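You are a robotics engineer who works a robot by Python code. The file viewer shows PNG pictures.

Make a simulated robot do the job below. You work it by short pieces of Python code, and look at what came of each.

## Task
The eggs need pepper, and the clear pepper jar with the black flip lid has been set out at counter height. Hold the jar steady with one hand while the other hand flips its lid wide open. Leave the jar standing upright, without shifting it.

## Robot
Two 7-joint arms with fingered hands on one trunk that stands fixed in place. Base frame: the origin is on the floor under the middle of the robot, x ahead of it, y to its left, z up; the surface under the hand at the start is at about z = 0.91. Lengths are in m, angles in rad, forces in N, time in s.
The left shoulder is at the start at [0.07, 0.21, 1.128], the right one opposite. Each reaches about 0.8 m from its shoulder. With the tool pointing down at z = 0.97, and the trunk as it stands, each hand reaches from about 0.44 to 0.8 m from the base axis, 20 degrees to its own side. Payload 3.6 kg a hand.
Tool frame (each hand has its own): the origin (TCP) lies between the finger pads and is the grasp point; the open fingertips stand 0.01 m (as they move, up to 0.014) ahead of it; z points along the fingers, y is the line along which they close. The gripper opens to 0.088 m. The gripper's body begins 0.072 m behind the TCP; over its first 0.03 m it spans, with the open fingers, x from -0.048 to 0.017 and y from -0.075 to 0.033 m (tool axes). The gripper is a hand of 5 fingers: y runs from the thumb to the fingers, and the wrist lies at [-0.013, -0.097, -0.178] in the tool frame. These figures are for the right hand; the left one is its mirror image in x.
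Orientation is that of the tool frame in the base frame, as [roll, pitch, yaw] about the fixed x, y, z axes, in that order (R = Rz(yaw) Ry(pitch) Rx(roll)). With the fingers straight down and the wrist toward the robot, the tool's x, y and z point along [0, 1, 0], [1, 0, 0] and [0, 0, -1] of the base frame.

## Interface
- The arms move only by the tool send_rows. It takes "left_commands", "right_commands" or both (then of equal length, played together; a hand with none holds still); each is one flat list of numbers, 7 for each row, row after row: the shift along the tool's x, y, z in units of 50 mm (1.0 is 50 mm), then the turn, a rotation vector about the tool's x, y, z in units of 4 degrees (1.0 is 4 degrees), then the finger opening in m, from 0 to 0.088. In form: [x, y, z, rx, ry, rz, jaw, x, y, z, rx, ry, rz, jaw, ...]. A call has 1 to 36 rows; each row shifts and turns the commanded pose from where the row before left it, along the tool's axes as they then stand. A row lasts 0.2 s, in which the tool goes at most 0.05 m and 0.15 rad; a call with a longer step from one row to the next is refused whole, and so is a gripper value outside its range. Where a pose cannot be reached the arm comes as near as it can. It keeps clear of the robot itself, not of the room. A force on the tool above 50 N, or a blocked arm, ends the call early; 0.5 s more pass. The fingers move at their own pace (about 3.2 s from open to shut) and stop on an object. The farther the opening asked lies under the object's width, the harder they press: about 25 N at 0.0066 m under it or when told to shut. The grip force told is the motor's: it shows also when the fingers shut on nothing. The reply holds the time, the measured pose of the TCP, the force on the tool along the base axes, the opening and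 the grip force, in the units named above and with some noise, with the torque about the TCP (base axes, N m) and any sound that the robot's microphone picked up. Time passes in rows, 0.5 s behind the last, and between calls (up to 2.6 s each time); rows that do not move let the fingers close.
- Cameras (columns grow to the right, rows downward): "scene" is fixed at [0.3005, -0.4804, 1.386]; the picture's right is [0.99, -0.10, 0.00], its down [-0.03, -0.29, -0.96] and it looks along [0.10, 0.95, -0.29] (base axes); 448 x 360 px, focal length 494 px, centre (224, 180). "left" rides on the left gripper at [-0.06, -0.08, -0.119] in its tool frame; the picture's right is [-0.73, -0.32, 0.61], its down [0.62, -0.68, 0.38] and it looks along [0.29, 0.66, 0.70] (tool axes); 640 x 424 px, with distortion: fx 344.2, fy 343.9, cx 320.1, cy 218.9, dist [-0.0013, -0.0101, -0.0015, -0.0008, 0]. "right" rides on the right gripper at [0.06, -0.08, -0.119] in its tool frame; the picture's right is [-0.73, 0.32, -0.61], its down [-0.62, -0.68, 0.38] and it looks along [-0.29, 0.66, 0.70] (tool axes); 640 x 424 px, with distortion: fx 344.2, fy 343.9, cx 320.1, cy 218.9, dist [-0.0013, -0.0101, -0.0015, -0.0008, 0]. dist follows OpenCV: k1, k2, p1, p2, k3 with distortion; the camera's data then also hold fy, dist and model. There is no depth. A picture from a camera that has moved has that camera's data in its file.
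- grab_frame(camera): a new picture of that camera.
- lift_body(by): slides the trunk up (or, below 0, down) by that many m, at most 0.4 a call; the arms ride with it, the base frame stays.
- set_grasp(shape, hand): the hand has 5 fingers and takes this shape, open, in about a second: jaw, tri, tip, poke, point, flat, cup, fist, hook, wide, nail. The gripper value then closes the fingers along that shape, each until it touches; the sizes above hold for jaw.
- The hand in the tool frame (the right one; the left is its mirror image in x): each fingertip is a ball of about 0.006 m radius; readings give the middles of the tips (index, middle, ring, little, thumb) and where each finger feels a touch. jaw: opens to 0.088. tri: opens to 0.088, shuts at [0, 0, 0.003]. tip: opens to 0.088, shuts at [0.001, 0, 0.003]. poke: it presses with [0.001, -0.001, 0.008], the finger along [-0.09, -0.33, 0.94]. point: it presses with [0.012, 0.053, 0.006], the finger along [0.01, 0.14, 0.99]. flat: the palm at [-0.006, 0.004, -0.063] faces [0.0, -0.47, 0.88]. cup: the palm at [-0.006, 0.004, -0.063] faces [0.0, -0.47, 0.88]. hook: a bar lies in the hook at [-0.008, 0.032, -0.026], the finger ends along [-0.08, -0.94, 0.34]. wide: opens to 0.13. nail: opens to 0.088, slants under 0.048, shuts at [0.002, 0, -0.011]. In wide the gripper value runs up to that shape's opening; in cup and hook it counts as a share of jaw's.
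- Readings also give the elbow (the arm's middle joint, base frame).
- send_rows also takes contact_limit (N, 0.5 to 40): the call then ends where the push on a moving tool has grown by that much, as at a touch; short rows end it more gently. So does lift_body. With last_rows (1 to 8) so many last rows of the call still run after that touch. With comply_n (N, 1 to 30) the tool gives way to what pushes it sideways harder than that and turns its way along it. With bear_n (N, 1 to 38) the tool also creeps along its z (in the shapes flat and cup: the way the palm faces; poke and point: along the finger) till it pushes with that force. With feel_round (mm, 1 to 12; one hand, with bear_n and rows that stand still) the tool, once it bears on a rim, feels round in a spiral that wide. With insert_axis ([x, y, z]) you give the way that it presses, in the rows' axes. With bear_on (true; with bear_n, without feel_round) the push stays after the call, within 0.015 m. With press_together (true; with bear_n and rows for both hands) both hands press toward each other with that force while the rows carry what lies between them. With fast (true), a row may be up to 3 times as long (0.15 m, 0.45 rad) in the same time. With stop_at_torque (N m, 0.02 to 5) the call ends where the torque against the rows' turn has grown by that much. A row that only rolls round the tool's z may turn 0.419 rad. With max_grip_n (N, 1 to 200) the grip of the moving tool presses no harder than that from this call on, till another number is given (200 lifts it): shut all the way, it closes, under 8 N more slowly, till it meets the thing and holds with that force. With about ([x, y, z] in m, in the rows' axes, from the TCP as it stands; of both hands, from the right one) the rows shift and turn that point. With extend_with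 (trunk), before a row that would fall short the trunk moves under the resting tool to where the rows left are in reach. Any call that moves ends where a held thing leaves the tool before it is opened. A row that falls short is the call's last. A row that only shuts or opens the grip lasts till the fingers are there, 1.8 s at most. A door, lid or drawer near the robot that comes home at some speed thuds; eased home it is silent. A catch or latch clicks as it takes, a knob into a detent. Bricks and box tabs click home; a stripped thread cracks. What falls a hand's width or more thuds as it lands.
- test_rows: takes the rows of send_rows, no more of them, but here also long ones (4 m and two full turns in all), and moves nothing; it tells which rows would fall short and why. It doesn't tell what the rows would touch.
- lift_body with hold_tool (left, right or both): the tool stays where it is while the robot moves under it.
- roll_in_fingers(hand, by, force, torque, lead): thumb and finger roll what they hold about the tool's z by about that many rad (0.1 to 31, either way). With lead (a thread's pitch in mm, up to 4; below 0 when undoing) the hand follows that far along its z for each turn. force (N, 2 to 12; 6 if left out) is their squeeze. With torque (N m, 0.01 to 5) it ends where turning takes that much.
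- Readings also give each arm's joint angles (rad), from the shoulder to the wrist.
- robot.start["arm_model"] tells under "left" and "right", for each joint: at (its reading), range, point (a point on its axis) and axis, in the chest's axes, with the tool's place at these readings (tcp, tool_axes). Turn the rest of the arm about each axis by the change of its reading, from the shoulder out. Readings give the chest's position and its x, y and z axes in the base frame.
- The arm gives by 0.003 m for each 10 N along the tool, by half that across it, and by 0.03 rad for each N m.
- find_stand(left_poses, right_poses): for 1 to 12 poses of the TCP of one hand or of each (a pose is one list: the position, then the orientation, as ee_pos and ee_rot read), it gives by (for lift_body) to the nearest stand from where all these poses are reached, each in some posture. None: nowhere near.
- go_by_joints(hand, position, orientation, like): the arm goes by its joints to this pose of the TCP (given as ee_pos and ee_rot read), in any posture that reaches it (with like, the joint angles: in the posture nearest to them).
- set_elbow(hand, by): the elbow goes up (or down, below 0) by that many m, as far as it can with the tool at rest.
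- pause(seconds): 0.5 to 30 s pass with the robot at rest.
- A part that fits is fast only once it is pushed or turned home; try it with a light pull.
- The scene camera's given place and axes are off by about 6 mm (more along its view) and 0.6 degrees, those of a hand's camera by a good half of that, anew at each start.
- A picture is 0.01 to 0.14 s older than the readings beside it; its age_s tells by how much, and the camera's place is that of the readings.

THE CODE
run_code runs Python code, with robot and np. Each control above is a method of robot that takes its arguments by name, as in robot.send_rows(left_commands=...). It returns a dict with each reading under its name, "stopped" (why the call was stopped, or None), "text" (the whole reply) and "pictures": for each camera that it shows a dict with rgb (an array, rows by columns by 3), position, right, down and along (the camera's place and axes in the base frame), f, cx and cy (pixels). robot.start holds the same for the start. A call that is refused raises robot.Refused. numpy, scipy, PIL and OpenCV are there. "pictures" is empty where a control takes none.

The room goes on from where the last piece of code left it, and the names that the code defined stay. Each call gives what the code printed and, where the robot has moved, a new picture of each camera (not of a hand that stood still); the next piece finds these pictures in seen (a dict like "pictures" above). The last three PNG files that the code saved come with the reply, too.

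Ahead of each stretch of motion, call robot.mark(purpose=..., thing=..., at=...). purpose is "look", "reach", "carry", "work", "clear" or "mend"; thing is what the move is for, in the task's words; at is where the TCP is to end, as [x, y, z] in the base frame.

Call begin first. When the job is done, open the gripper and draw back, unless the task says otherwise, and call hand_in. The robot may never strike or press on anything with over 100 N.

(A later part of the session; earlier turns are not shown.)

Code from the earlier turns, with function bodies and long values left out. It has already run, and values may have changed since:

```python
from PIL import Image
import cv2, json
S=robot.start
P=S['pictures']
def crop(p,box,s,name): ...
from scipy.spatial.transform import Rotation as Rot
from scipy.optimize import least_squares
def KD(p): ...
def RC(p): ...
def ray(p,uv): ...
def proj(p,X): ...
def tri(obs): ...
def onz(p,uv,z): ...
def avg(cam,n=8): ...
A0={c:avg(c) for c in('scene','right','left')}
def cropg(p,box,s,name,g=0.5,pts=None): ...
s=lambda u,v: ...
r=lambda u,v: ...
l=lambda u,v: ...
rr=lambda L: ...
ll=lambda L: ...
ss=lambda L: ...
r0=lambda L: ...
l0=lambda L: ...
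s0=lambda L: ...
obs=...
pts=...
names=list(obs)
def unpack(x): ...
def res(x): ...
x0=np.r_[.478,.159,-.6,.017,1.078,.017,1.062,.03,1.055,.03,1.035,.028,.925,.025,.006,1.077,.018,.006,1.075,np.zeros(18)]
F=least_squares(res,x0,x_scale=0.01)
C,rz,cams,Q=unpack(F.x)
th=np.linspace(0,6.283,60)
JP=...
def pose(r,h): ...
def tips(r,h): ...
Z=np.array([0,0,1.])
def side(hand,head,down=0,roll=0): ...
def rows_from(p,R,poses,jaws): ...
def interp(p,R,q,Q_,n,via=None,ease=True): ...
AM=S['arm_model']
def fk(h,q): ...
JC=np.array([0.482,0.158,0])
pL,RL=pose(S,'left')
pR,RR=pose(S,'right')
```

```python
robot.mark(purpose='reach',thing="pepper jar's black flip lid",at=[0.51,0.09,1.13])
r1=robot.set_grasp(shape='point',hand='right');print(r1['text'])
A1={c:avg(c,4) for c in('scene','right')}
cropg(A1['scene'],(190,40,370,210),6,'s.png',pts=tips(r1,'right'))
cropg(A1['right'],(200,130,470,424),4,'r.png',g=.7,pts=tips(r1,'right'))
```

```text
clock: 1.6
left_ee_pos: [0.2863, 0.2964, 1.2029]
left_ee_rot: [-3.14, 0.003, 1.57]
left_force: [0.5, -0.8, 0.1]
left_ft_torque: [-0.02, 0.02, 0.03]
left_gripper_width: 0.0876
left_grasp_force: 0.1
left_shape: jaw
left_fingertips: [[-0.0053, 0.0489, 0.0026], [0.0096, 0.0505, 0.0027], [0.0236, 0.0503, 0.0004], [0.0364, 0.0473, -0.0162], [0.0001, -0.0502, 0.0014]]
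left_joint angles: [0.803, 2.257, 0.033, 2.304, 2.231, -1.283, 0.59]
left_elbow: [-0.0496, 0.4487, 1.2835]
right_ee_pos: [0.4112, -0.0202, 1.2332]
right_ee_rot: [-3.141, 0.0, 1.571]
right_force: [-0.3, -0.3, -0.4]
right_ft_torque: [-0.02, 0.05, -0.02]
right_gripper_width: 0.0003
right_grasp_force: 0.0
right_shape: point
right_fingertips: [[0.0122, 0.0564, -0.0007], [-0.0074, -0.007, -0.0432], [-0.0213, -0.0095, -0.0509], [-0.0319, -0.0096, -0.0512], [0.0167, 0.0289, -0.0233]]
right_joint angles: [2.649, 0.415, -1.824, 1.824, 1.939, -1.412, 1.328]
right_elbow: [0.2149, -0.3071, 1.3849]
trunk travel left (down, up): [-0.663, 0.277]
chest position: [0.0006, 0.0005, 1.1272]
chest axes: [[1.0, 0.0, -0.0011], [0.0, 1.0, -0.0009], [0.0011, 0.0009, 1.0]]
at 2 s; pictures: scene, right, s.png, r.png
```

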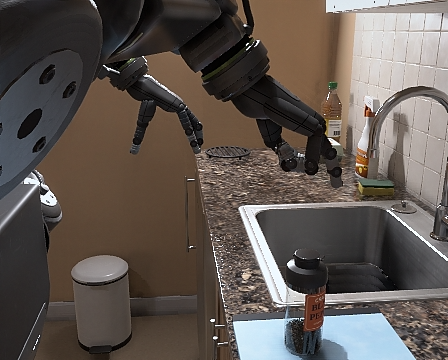

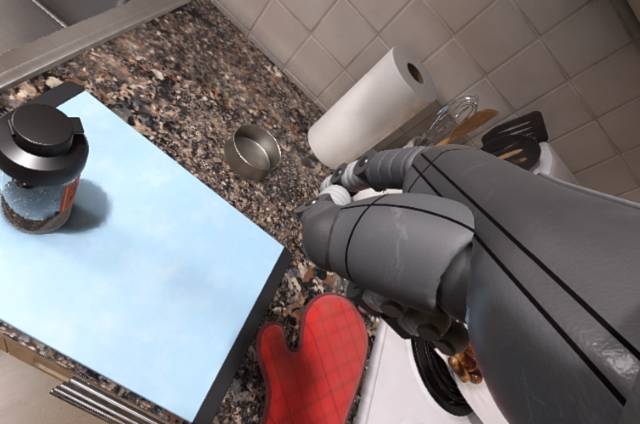

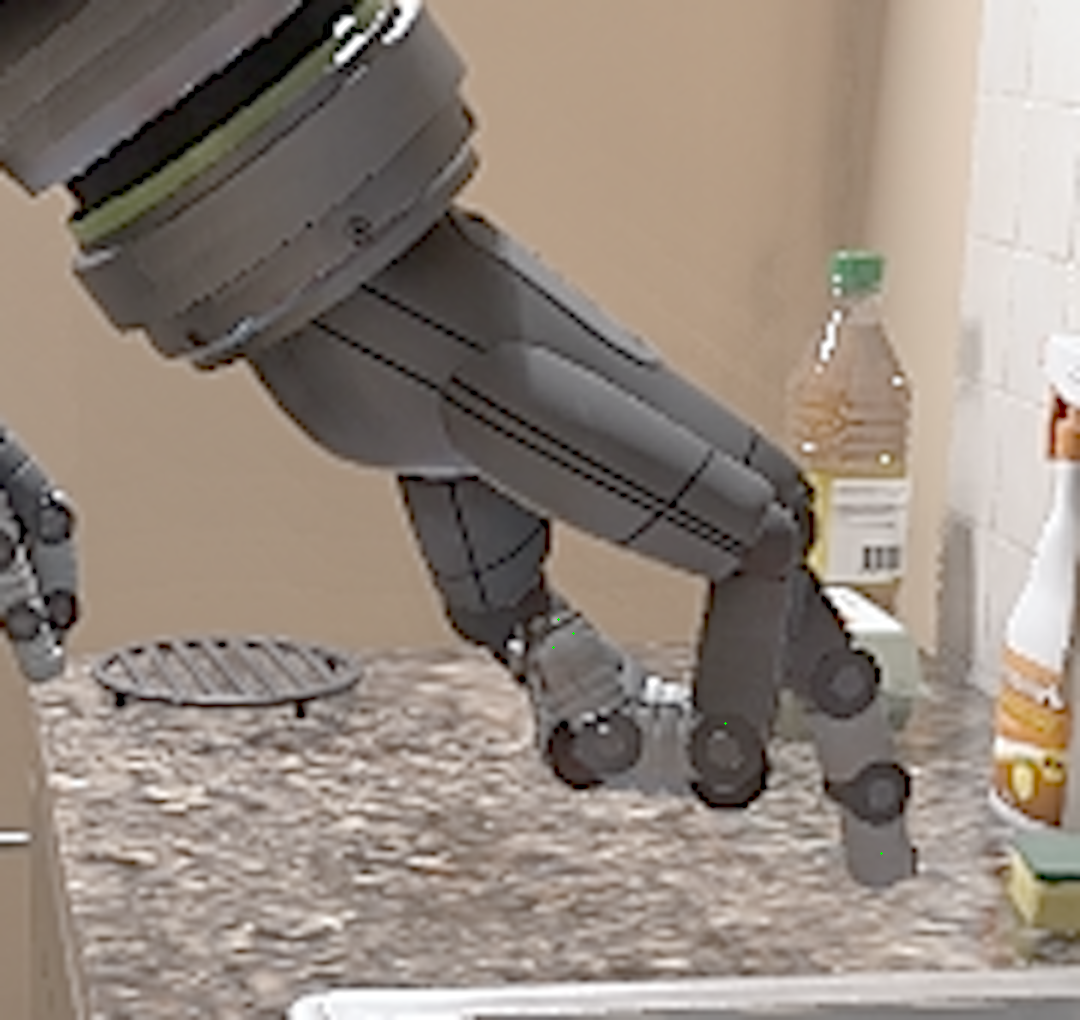

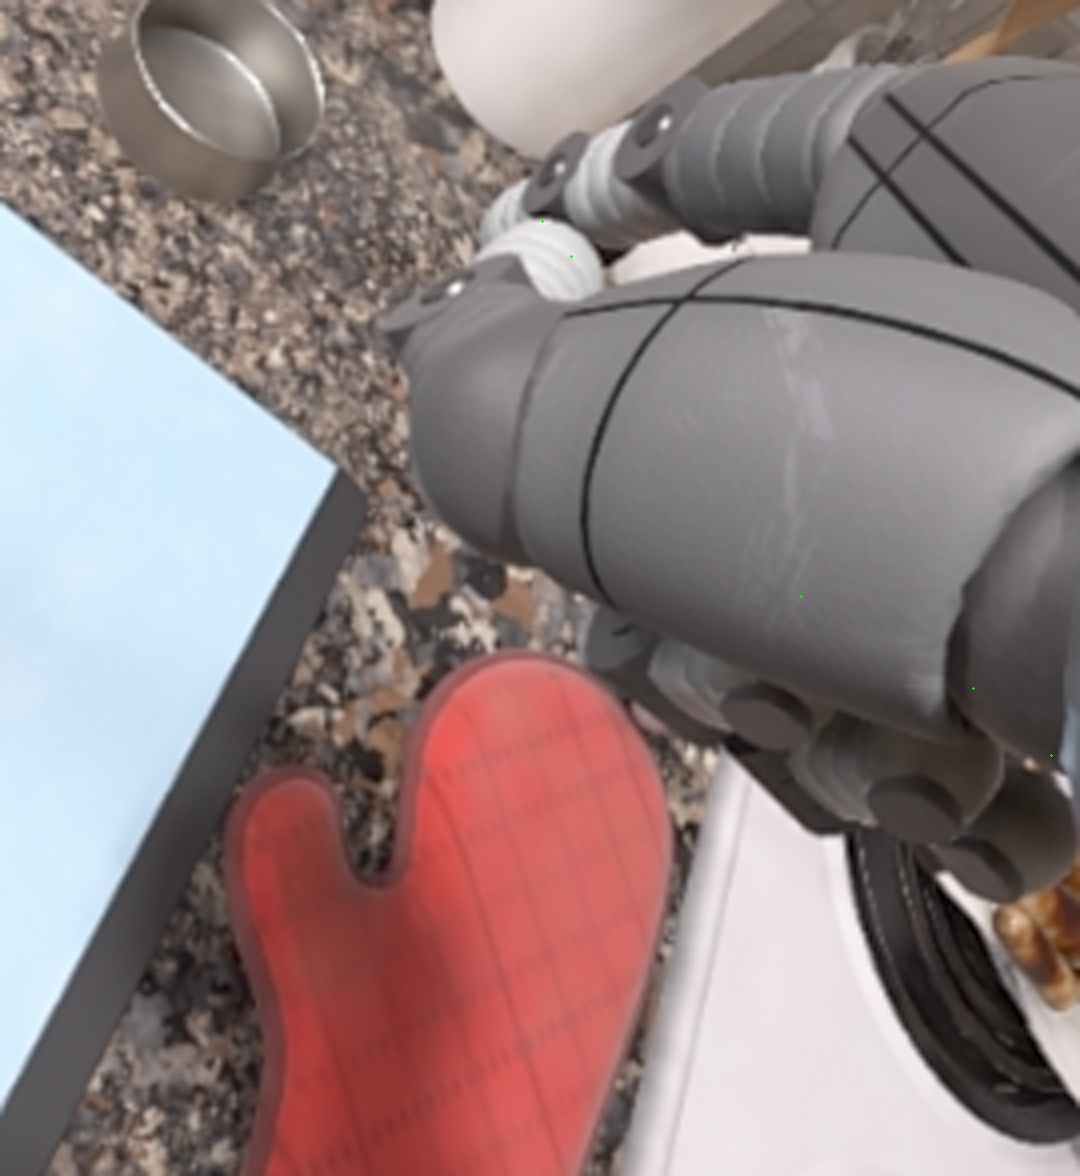

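```python
g=robot.grab_frame(camera='scene');print(g.keys());print(g.get('right_fingertips'))
ang=np.radians(-35.4);U=np.array([np.cos(ang),np.sin(ang),0]);W=np.array([-U[1],U[0],0])
TIP=np.array([.012,.054,0])
pR,RR=pose(r1,'right');pL,RL=pose(r1,'left')
def jp(u,z,w=0): return JC+U*u+W*w+Z*z
for head in(90,105,120):
  for roll in(45,65,90):
    Rg=side('right',head,0,roll)
    path=[jp(.024,1.067),jp(.024,1.08),jp(.01,1.10),jp(-.02,1.108),jp(-.045,1.10)]
    pre=jp(.024,1.075)-Rg@TIP-0.04*Rg[:,2]
    ps=interp(pR,RR,pre,Rg,30)+[(x-Rg@TIP,Rg) for x in path]
    print('R',head,roll,round(np.degrees(Rot.from_matrix(RR.T@Rg).magnitude())),robot.test_rows(right_commands=rows_from(pR,RR,ps,.0))['text'].split('\n')[0])
```

```text
dict_keys(['stopped', 'text', 'taken', 'pictures'])
None
R 90 45 98 every row is in reach
R 90 65 107 every row is in reach
R 90 90 120 every row is in reach
R 105 45 94 every row is in reach
R 105 65 100 every row is in reach
R 105 90 112 every row is in reach
R 120 45 91 every row is in reach
R 120 65 95 every row is in reach
R 120 90 104 every row is in reach
at 2 s; pictures: scene
```

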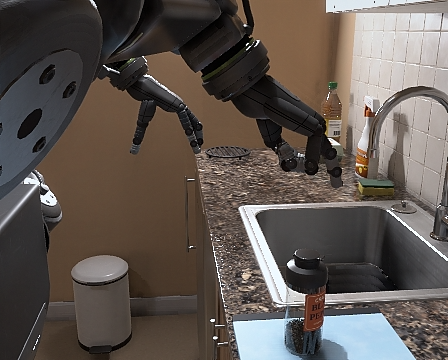

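```python
for n,uv in(('towel',(333,148)),('cup',(248,160)),('mitt',(310,340))):print(n,onz(A0['right'],uv,.912))
print('faucet base',onz(A0['left'],(222,150),.915))
RGL=side('left',-80,10);GL=JC+Z*1.0+0.003*RGL[:,2];preL=GL-0.07*RGL[:,2]
psL=interp(pL,RL,preL,RGL,20)
for head in(125,135,145):
    RGR=side('right',head,-5,70);preR=jp(.024,1.072)-RGR@TIP-0.04*RGR[:,2]
    psR=interp(pR,RR,preR,RGR,20)
    path=[jp(.024,1.067),jp(.024,1.08),jp(.01,1.10),jp(-.02,1.108),jp(-.045,1.10)]
    t=robot.test_rows(left_commands=rows_from(pL,RL,psL+interp(preL,RGL,GL,RGL,4)+[(GL,RGL)]*5,.088),right_commands=rows_from(pR,RR,psR+[psR[-1]]*4+[(x-RGR@TIP,RGR) for x in path],0.))
    wr=preR+RGR@np.array([-.013,-.097,-.178])
    print(head,wr,np.linalg.norm(wr-[.07,-.21,1.128]),'cam',preR+RGR@np.array([.06,-.08,-.119]),t['text'])
```

```text
towel [ 0.929  -0.0991  0.912 ]
cup [0.7401 0.0223 0.912 ]
mitt [ 0.5411 -0.2117  0.912 ]
faucet base [1.0104 0.5736 0.915 ]
125 [ 0.5712 -0.0864  1.1858] 0.5194839650432602 cam [0.5989 0.0038 1.1999] left hand would fall short: row 19, 20, 22, 23, 24 (row 19: joint 5 at its end (1 is at the shoulder); short by 0.007 m and 0.035 rad; another posture of the arm reaches the last pose; with extend_with the robot looks for a place from which the rows are in reach)
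left fingertips at the last pose, as now bent (base frame): [[0.53, 0.16, 1.005], [0.531, 0.162, 0.991], [0.53, 0.167, 0.978], [0.525, 0.184, 0.968], [0.432, 0.144, 1.0]]
right fingertips at the last pose, as now bent (base frame): [[0.444, 0.183, 1.097], [0.438, 0.122, 1.146], [0.431, 0.109, 1.143], [0.423, 0.102, 1.139], [0.453, 0.16, 1.123]]
135 [ 0.6102 -0.0708  1.1858] 0.560846120216687 cam [0.6218 0.0228 1.1999] left hand would fall short: row 19, 20, 22, 23, 24 (row 19: joint 5 at its end (1 is at the shoulder); short by 0.007 m and 0.035 rad; another posture of the arm reaches the last pose; with extend_with the robot looks for a place from which the rows are in reach)
left fingertips at the last pose, as now bent (base frame): [[0.53, 0.16, 1.005], [0.531, 0.162, 0.991], [0.53, 0.167, 0.978], [0.525, 0.184, 0.968], [0.432, 0.144, 1.0]]
right fingertips at the last pose, as now bent (base frame): [[0.444, 0.183, 1.098], [0.448, 0.122, 1.146], [0.444, 0.108, 1.143], [0.437, 0.1, 1.139], [0.457, 0.162, 1.123]]
145 [ 0.6459 -0.0487  1.1858] 0.6008395795605259 cam [0.6411 0.0455 1.1999] left hand would fall short: row 19, 20, 22, 23, 24 (row 19: joint 5 at its end (1 is at the shoulder); short by 0.007 m and 0.035 rad; another posture of the arm reaches the last pose; with extend_with the robot looks for a place from which the rows are in reach)
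right hand would fall short: row 13, 14, 15, 16, 17, 18, 19 (row 13: joint 5, 6 at its end (1 is at the shoulder); short by 0.01 m and 0.087 rad; another posture of the arm reaches the last pose; with extend_with the robot looks for a place from which the rows are in reach)
left fingertips at the last pose, as now bent (base frame): [[0.53, 0.16, 1.005], [0.531, 0.162, 0.991], [0.53, 0.167, 0.978], [0.525, 0.184, 0.968], [0.432, 0.144, 1.0]]
right fingertips at the last pose, as now bent (base frame): [[0.444, 0.183, 1.097], [0.459, 0.124, 1.146], [0.457, 0.109, 1.143], [0.452, 0.1, 1.139], [0.461, 0.165, 1.123]]
at 2 s; pictures: scene
```

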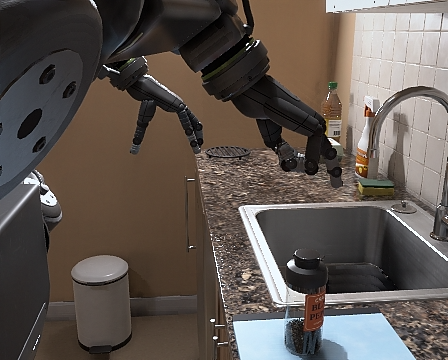

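```python
def ik(h,p,R,q0,wq=1e-3):
    rg=np.array(AM[h]['range'])
    def f(q):
        a,B,_=fk(h,q);return np.r_[a-p,0.2*Rot.from_matrix(B@R.T).as_rotvec(),wq*(q-q0)]
    s_=least_squares(f,np.clip(q0,rg[:,0]+1e-4,rg[:,1]-1e-4),bounds=(rg[:,0],rg[:,1]));return s_.x,np.linalg.norm(s_.fun[:6])
for head,dn in((-60,10),(-65,5),(-70,5),(-70,10),(-75,10),(-70,15),(-80,15),(-90,12)):
    Rg=side('left',head,dn);g=JC+Z*1.0+0.003*Rg[:,2];pre=g-0.06*Rg[:,2]
    ps=interp(pL,RL,pre,Rg,20)+interp(pre,Rg,g,Rg,4)
    q=np.array(r1['left_joint angles'])
    for a,B in ps[1::2]: q,e=ik('left',a,B,q)
    print(head,dn,q,round(e,4),'elbow',fk('left',q)[2][3],robot.test_rows(left_commands=rows_from(pL,RL,ps,.088))['text'].split('\n')[0][:130])
```

```text
-60 10 [ 0.3808  1.2379 -0.7324  2.4045 -0.1888 -0.633   2.8169] 0.0 elbow [0.1337 0.4934 1.0258] left hand would fall short: row 9, 10, 11, 12, 13, 14, 16, 22 (row 9: joint 4 at its end (1 is at the shoulder); short by 0.009 m 
-65 5 [ 0.3039  1.2402 -0.6784  2.3377 -0.3618 -0.4474  3.002 ] 0.0001 elbow [0.1262 0.4941 1.0232] left hand would fall short: row 11 (row 11: joint 4 at its end (1 is at the shoulder); short by 0.009 m and 0.052 rad; another pos
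-70 5 [ 0.6115  1.3327 -1.0108  2.2888  2.5303  0.3585  0.1957] 0.0 elbow [0.1375 0.5021 1.058 ] every row is in reach
-70 10 [ 0.4127  1.2965 -0.7347  2.3114 -0.1132 -0.3433  2.7907] 0.0 elbow [0.1302 0.4998 1.0433] every row is in reach
-75 10 [ 0.9897  1.3799 -1.3557  2.257   2.5828  0.2467  0.1835] 0.0 elbow [0.1449 0.5056 1.0859] every row is in reach
-70 15 [ 1.103   1.3834 -1.4414  2.3311 -0.1783 -0.402   2.9481] 0.0 elbow [0.1475 0.5058 1.0928] every row is in reach
-80 15 [ 0.1964  1.1356 -0.3388  2.218   1.1667 -0.3691  1.4024] 0.0 elbow [0.1234 0.484  0.9978] every row is in reach
-90 12 [ 0.7394  1.3154 -0.9916  2.077   2.5677 -0.2025  0.1411] 0.0 elbow [0.1494 0.5005 1.064 ] every row is in reach
at 2 s; pictures: scene
```

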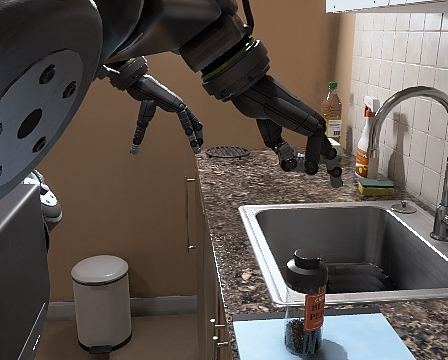

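```python
for head,dn in((-95,12),(-100,8),(-100,12),(-105,8),(-105,12),(-110,10)):
    Rg=side('left',head,dn);g=JC+Z*1.0+0.003*Rg[:,2];pre=g-0.06*Rg[:,2]
    ps=interp(pL,RL,pre,Rg,20)+interp(pre,Rg,g,Rg,4)+interp(g,Rg,g-0.1*Rg[:,2]+0.04*Z,Rg,4)
    q=np.array(r1['left_joint angles']);qs=[]
    for a,B in ps[1:24:2]: q,e=ik('left',a,B,q);qs.append(q)
    print(head,dn,q,round(e,4),'q6',np.array(qs)[:,5].max().round(2),'elbow',fk('left',q)[2][3],robot.test_rows(left_commands=rows_from(pL,RL,ps,.088))['text'].split('\n')[0][:130])
for head,roll in((115,70),(125,70),(125,80)):
    RGR=side('right',head,-5,roll);preR=jp(.024,1.072)-RGR@TIP-0.04*RGR[:,2]
    q=np.array(r1['right_joint angles'])
    for a,B in interp(pR,RR,preR,RGR,10)+[(x-RGR@TIP,RGR) for x in path]:
        q,e=ik('right',a,B,q);print(head,roll,q,round(e,4),fk('right',q)[2][3])
```

```text
-95 12 [ 0.6106  1.2494 -0.805   2.0079  2.4632 -0.3689  0.2082] 0.0 q6 -0.37 elbow [0.1531 0.4943 1.0439] every row is in reach
-100 8 [ 0.5418  1.1711 -0.7077  1.9185  2.5553 -0.5214  0.1117] 0.0 q6 -0.52 elbow [0.1591 0.4851 1.0222] every row is in reach
-100 12 [ 0.5322  1.1652 -0.6585  1.9362  2.3814 -0.542   0.2479] 0.0 q6 -0.54 elbow [0.1591 0.4847 1.0213] every row is in reach
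-105 8 [ 0.4976  1.0762 -0.5856  1.8443  2.4397 -0.6946  0.186 ] 0.0 q6 -0.69 elbow [0.1672 0.4722 0.9991] every row is in reach
-105 12 [ 0.4899  1.0641 -0.5359  1.8624  2.3017 -0.7233  0.2795] 0.0 q6 -0.72 elbow [0.1678 0.4709 0.9969] every row is in reach
-110 10 [ 0.4807  0.963  -0.4593  1.7771  2.286  -0.8895  0.2688] 0.0 q6 -0.89 elbow [0.1787 0.4543 0.9753] every row is in reach
115 70 [ 2.5994  0.4042 -1.8264  1.7681  1.9881 -1.3984  1.3514] 0.0 [ 0.2267 -0.3059  1.3746]
115 70 [ 2.5358  0.4038 -1.8267  1.7141  2.0552 -1.3754  1.3895] 0.0 [ 0.2422 -0.3057  1.3642]
115 70 [ 2.4563  0.4079 -1.8251  1.6576  2.1338 -1.3406  1.4344] 0.0 [ 0.2602 -0.3069  1.3494]
115 70 [ 2.3641  0.4172 -1.8204  1.6062  2.2189 -1.2919  1.4822] 0.0 [ 0.2791 -0.3096  1.3304]
115 70 [ 2.2628  0.4307 -1.8117  1.5647  2.3067 -1.2291  1.5283] 0.0 [ 0.2974 -0.3134  1.3075]
115 70 [ 2.1562  0.4456 -1.7981  1.5348  2.3938 -1.155   1.568 ] 0.0 [ 0.3138 -0.3177  1.2817]
115 70 [ 2.0492  0.4589 -1.7794  1.5152  2.477  -1.0752  1.5975] 0.0 [ 0.3274 -0.3214  1.2545]
115 70 [ 1.9474  0.4681 -1.7563  1.5032  2.5531 -0.9976  1.6153] 0.0 [ 0.3379 -0.3239  1.2279]
115 70 [ 1.8582  0.4722 -1.7313  1.4957  2.6175 -0.9304  1.6227] 0.0 [ 0.3452 -0.3249  1.2041]
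115 70 [ 1.7904  0.4726 -1.7092  1.4909  2.6653 -0.8809  1.6234] 0.0 [ 0.3496 -0.3249  1.1859]
115 70 [ 1.8061  0.4037 -1.7238  1.5238  2.6534 -0.7902  1.6777] 0.0 [ 0.3557 -0.305   1.1915]
115 70 [ 1.8283  0.4012 -1.7155  1.5143  2.6621 -0.8075  1.6935] 0.0 [ 0.3544 -0.3043  1.1982]
115 70 [ 1.8749  0.3917 -1.7096  1.5386  2.6704 -0.7947  1.743 ] 0.0 [ 0.3516 -0.3014  1.2118]
115 70 [ 1.9193  0.3734 -1.72    1.6131  2.6664 -0.7203  1.8082] 0.0 [ 0.3492 -0.2961  1.2245]
115 70 [ 1.9355  0.3539 -1.7417  1.6821  2.6528 -0.6362  1.8473] 0.0 [ 0.3492 -0.2904  1.229 ]
125 70 [ 2.5954  0.401  -1.8252  1.76    1.991  -1.4033  1.3356] 0.0 [ 0.2279 -0.3049  1.3743]
125 70 [ 2.526   0.395  -1.8234  1.6928  2.0625 -1.3896  1.352 ] 0.0 [ 0.2449 -0.3031  1.3632]
125 70 [ 2.4391  0.3905 -1.8185  1.6172  2.1471 -1.3705  1.3711] 0.0 [ 0.2649 -0.3018  1.3475]
125 70 [ 2.3386  0.3878 -1.8095  1.5401  2.2401 -1.345   1.391 ] 0.0 [ 0.286  -0.3009  1.3271]
125 70 [ 2.229   0.3864 -1.7955  1.4671  2.3374 -1.3133  1.4098] 0.0 [ 0.3065 -0.3004  1.3027]
125 70 [ 2.1153  0.3846 -1.7761  1.4018  2.4347 -1.2768  1.4256] 0.0 [ 0.3247 -0.2997  1.2752]
125 70 [ 2.0036  0.3808 -1.7521  1.346   2.5278 -1.2383  1.4369] 0.0 [ 0.3397 -0.2985  1.2466]
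125 70 [ 1.9005  0.3744 -1.7257  1.3004  2.6121 -1.2011  1.4433] 0.0 [ 0.3509 -0.2964  1.2191]
125 70 [ 1.8131  0.3659 -1.6998  1.2649  2.6825 -1.1692  1.4457] 0.0 [ 0.3584 -0.2938  1.1951]
125 70 [ 1.7489  0.3574 -1.6789  1.2401  2.734  -1.1456  1.4456] 0.0 [ 0.3628 -0.2911  1.1771]
125 70 [ 1.7612  0.3237 -1.6868  1.3239  2.7254 -1.0396  1.4986] 0.0 [ 0.3646 -0.2811  1.181 ]
125 70 [ 1.7825  0.3203 -1.6789  1.3138  2.7335 -1.0556  1.5147] 0.0 [ 0.3636 -0.2801  1.1875]
125 70 [ 1.8234  0.3153 -1.6698  1.3442  2.7428 -1.0388  1.5616] 0.0 [ 0.3612 -0.2786  1.1999]
125 70 [ 1.8567  0.3086 -1.6715  1.432   2.7417 -0.9603  1.6193] 0.0 [ 0.359  -0.2766  1.2096]
125 70 [ 1.8627  0.3002 -1.6842  1.511   2.7303 -0.8764  1.6506] 0.0 [ 0.3592 -0.274   1.2111]
125 80 [ 2.5956  0.3915 -1.8278  1.748   1.9968 -1.4137  1.3342] 0.0 [ 0.2283 -0.3022  1.375 ]
125 80 [ 2.5287  0.3723 -1.8323  1.6634  2.0782 -1.4137  1.3483] 0.0 [ 0.2456 -0.2965  1.3652]
125 80 [ 2.4533  0.3502 -1.8469  1.5658  2.1837 -1.4059  1.3611] 0.0 [ 0.2645 -0.29    1.3523]
125 80 [ 2.3519  0.3324 -1.841   1.4635  2.2854 -1.4069  1.3848] 0.0 [ 0.2871 -0.2847  1.3325]
125 80 [ 2.2423  0.3164 -1.83    1.3642  2.3902 -1.4035  1.4125] 0.0 [ 0.309  -0.2798  1.3085]
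125 80 [ 2.1305  0.302  -1.8138  1.2743  2.4936 -1.3941  1.4426] 0.0 [ 0.3283 -0.2753  1.2815]
125 80 [ 2.0226  0.2886 -1.7936  1.1982  2.5912 -1.3782  1.4728] 0.0 [ 0.344  -0.2711  1.2536]
125 80 [ 1.9249  0.2761 -1.7713  1.138   2.6783 -1.3575  1.5002] 0.0 [ 0.3555 -0.2672  1.2271]
125 80 [ 1.8435  0.2647 -1.7497  1.0939  2.7502 -1.3352  1.5224] 0.0 [ 0.3631 -0.2636  1.2043]
125 80 [ 1.7843  0.2556 -1.7322  1.0651  2.8023 -1.3162  1.538 ] 0.0 [ 0.3676 -0.2607  1.1874]
125 80 [ 1.7962  0.2301 -1.7333  1.1593  2.8004 -1.2083  1.5876] 0.0 [ 0.368  -0.2529  1.1912]
125 80 [ 1.8162  0.2257 -1.7251  1.1462  2.808  -1.2259  1.6032] 0.0 [ 0.3668 -0.2516  1.1974]
125 80 [ 1.8555  0.2229 -1.7134  1.1785  2.8197 -1.2091  1.6475] 0.0 [ 0.3638 -0.2507  1.2094]
125 80 [ 1.887   0.2235 -1.709   1.2759  2.8236 -1.1279  1.7008] 0.0 [ 0.361  -0.2508  1.2187]
125 80 [ 1.8914  0.2215 -1.7157  1.3636  2.8168 -1.042   1.7279] 0.0 [ 0.3607 -0.2503  1.2199]
at 2 s; pictures: scene
```

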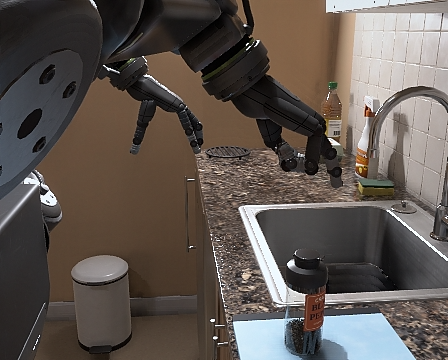

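```python
RGL=side('left',-100,10);GL=JC+Z*1.0+0.003*RGL[:,2];preL=GL-0.06*RGL[:,2]
RGR=side('right',120,-5,70);preR=jp(.024,1.074)-RGR@TIP-0.04*RGR[:,2]
psL=interp(pL,RL,preL,RGL,20,via=[.46,.31,1.07]);psR=interp(pR,RR,preR,RGR,20)
cl=rows_from(pL,RL,psL,.088);cr=rows_from(pR,RR,psR,.088)
t=robot.test_rows(left_commands=cl,right_commands=cr);print(t['text'])
if 'short' not in t['text']:
    robot.mark(purpose='reach',thing="pepper jar",at=[float(v) for v in GL])
    r2=robot.send_rows(left_commands=cl,right_commands=cr);print(r2['text']);print(preL,preR)
    cmd={'left':(preL,RGL),'right':(preR,RGR)}
```

```text
every row is in reach
left fingertips at the last pose, as now bent (base frame): [[0.538, 0.201, 1.015], [0.54, 0.202, 1.001], [0.541, 0.208, 0.988], [0.542, 0.226, 0.978], [0.441, 0.22, 1.01]]
right fingertips at the last pose, as now bent (base frame): [[0.52, 0.109, 1.068], [0.509, 0.048, 1.117], [0.501, 0.036, 1.113], [0.492, 0.03, 1.11], [0.527, 0.084, 1.094]]
clock: 6.8
left_ee_pos: [0.4917, 0.2111, 1.0107]
left_ee_rot: [3.125, 1.395, 1.386]
left_force: [-0.2, -1.3, 0.3]
left_ft_torque: [0.02, -0.02, -0.03]
left_gripper_width: 0.0879
left_grasp_force: 0.1
left_shape: jaw
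left_fingertips: [[-0.0053, 0.0489, 0.0026], [0.0096, 0.0505, 0.0027], [0.0236, 0.0503, 0.0004], [0.0364, 0.0473, -0.0162], [0.0001, -0.0502, 0.0014]]
left_joint angles: [0.374, 1.159, -0.393, 1.824, 2.443, -0.737, 0.206]
left_elbow: [0.146, 0.4874, 1.013]
right_ee_pos: [0.4957, 0.091, 1.1157]
right_ee_rot: [-1.479, -0.348, 0.491]
right_force: [0.4, -0.7, 0.6]
right_ft_torque: [0.0, -0.01, 0.04]
right_gripper_width: 0.0806
right_grasp_force: 0.1
right_shape: point
right_fingertips: [[0.0122, 0.0523, 0.0001], [-0.0079, -0.0059, -0.0479], [-0.0205, -0.0085, -0.0526], [-0.0316, -0.0089, -0.0566], [0.0149, 0.0255, -0.0222]]
right_joint angles: [1.632, 0.44, -1.463, 1.407, 2.473, -1.072, 1.679]
right_elbow: [0.357, -0.3139, 1.1479]
left joints allow a turn about the tool's z of: [1.222, -1.396]
right joints allow a turn about the tool's z of: [0.349, -2.618]
trunk travel left (down, up): [-0.663, 0.277]
chest position: [0.0036, 0.0001, 1.1262]
chest axes: [[1.0, 0.0, -0.0028], [0.0, 1.0, -0.001], [0.0028, 0.001, 1.0]]
[0.4917 0.2133 1.0099] [0.4978 0.0912 1.117 ]
at 7 s; pictures: scene, right, left
```

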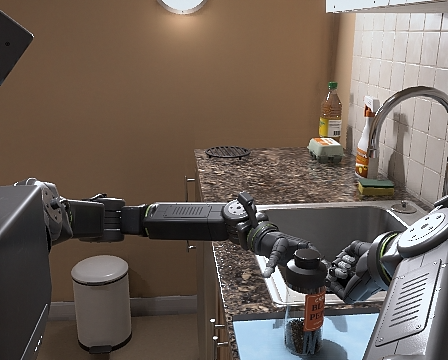

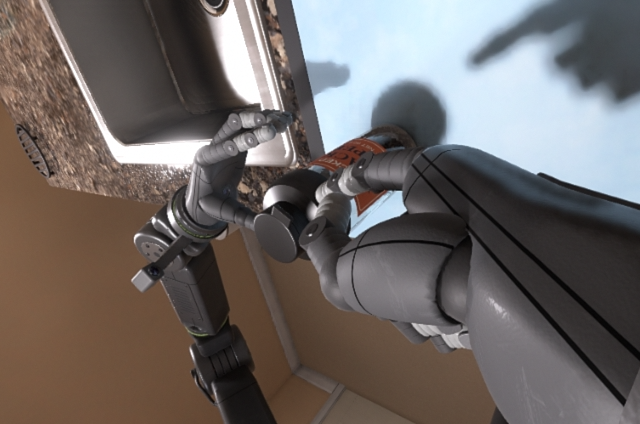

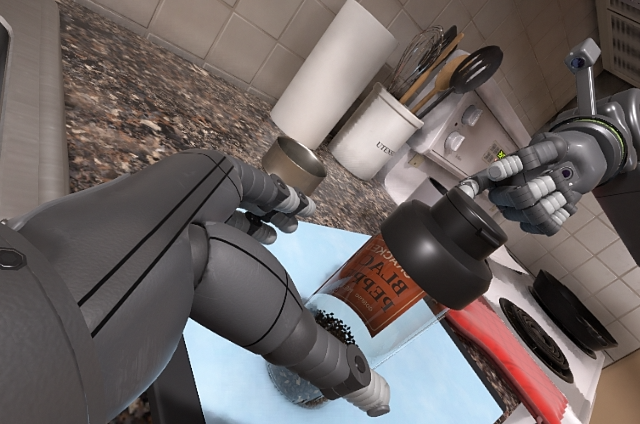

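```python
A2={c:avg(c,8) for c in('scene','right','left')}
for c,p in A2.items(): print(c,p['position'],p['right'],p['down'],p['along'])
TT=np.vstack([tips(r2,'right'),tips(r2,'left')])
cropg(A2['scene'],(255,230,365,320),10,'s.png',pts=TT)
cropg(A2['right'],(240,160,350,270),10,'r.png',pts=TT)
cropg(A2['left'],(370,165,520,315),7,'l.png',pts=TT)
```

```text
scene [ 0.3005 -0.4804  1.386 ] [ 0.9945 -0.1049  0.    ] [-0.0308 -0.2922 -0.9559] [ 0.1003  0.9506 -0.2938]
right [ 0.5834 -0.0035  1.2014] [-0.2151 -0.7691 -0.6019] [-0.8827 -0.1106  0.4569] [-0.4179  0.6295 -0.655 ]
left [0.4306 0.3299 1.0911] [-0.4401 -0.6602  0.6086] [-0.7173 -0.1494 -0.6807] [ 0.5402 -0.736  -0.4078]
at 7 s; pictures: s.png, r.png, l.png
```

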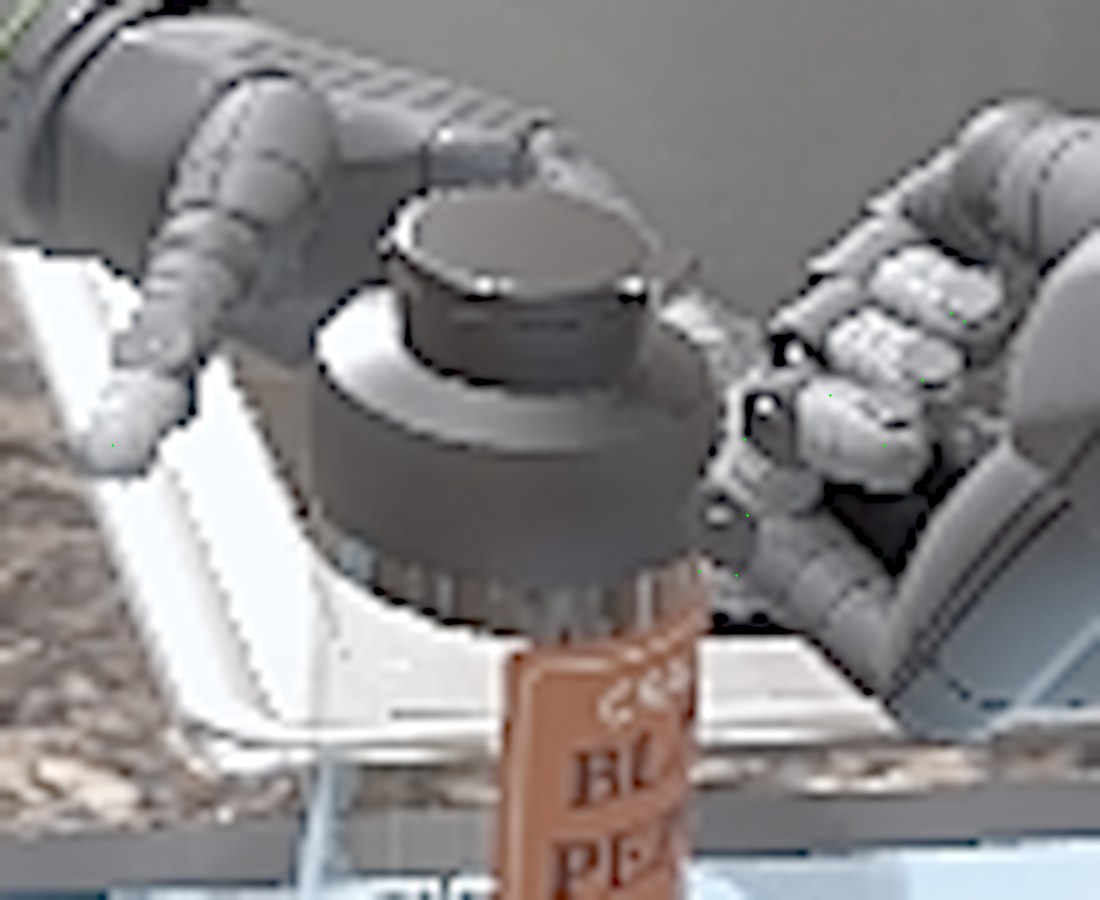

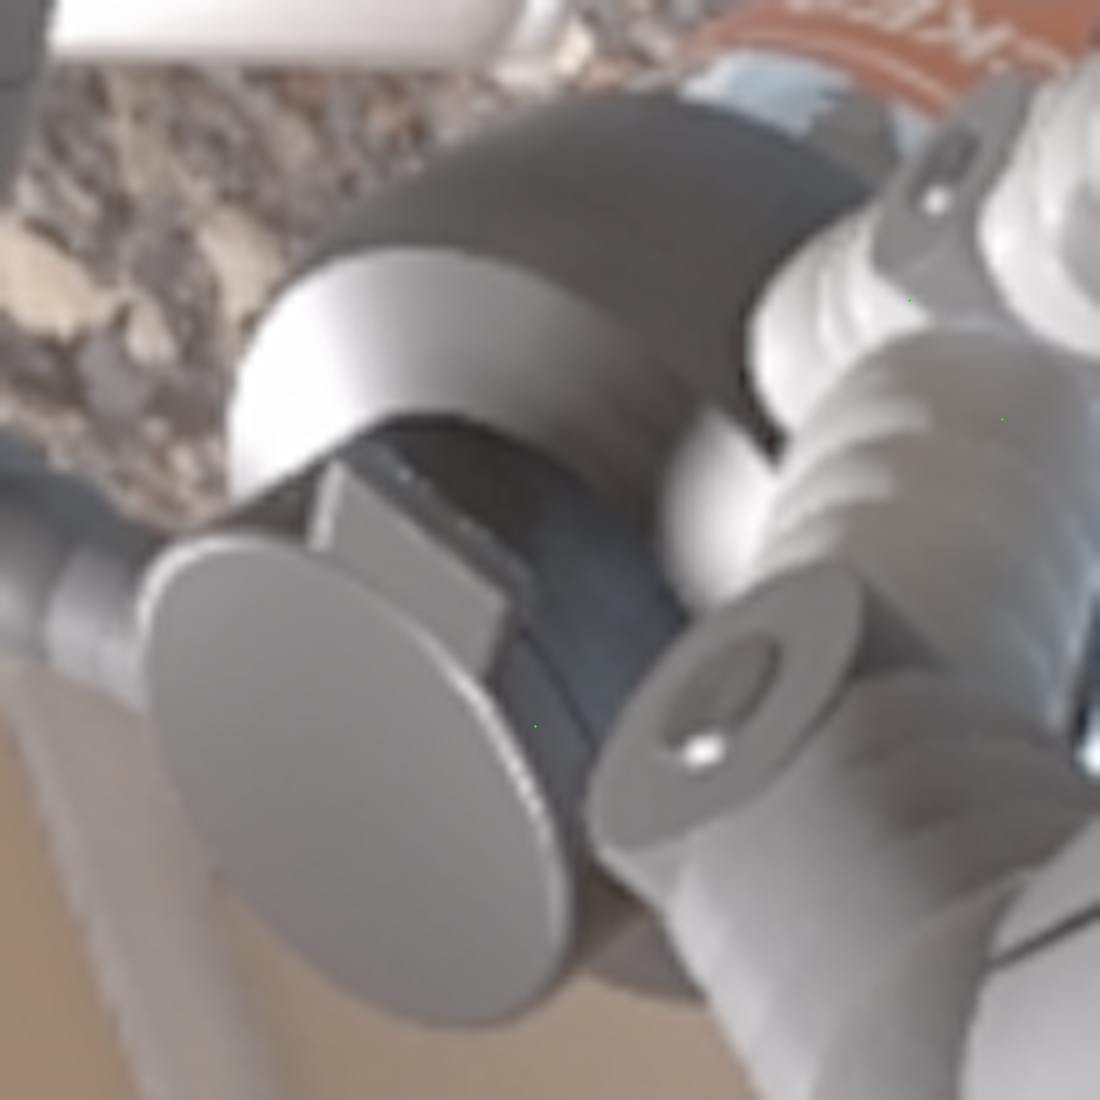

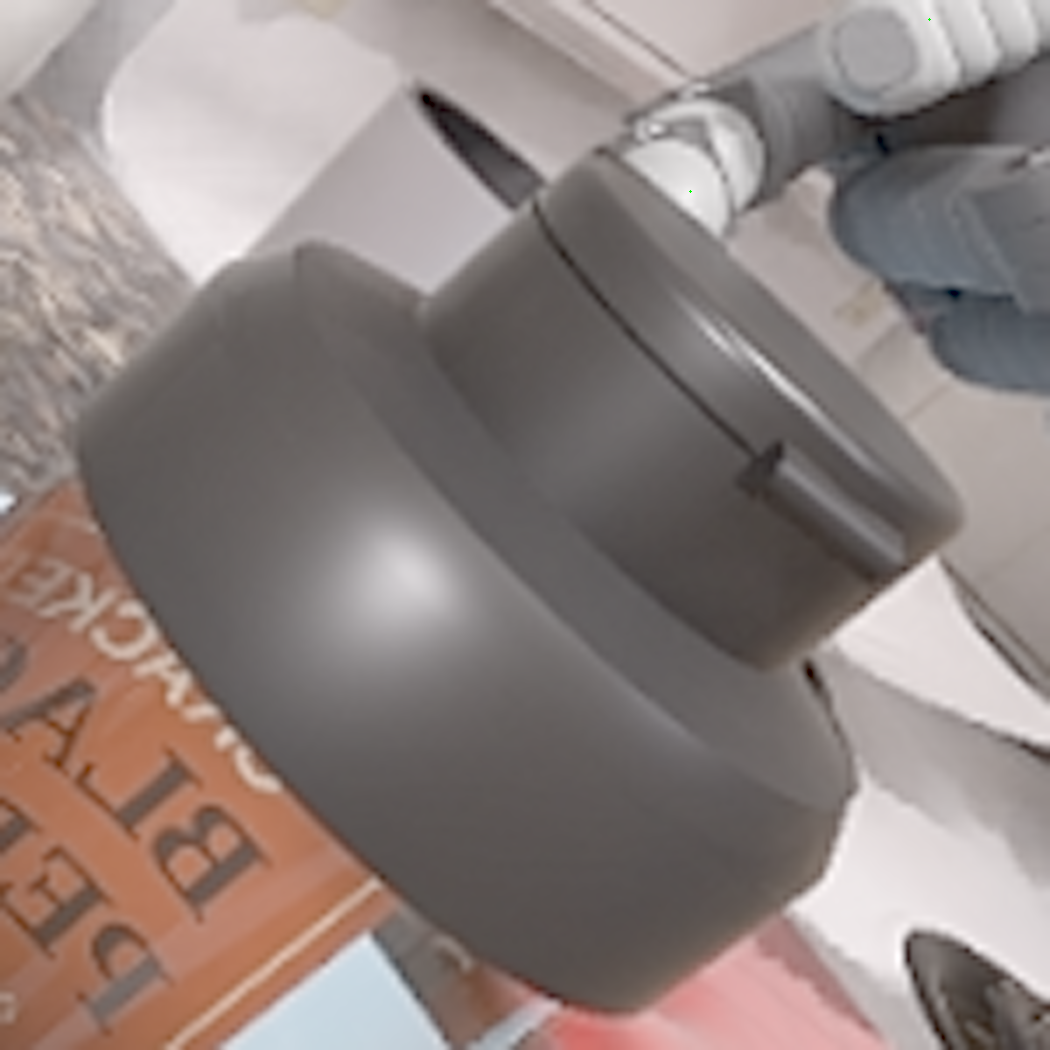

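```python
cropg(A2['right'],(120,90,440,300),4,'r.png',g=.7,pts=np.vstack([TT,JP,A2['left']['position']]))
cropg(A2['left'],(250,140,590,424),4,'l.png',g=.7,pts=np.vstack([TT,JP]))
cropg(A2['left'],(520,20,640,140),6,'l2.png',g=.7,pts=np.vstack([A2['right']['position']]))
```

```text
at 7 s; pictures: r.png, l.png, l2.png
```

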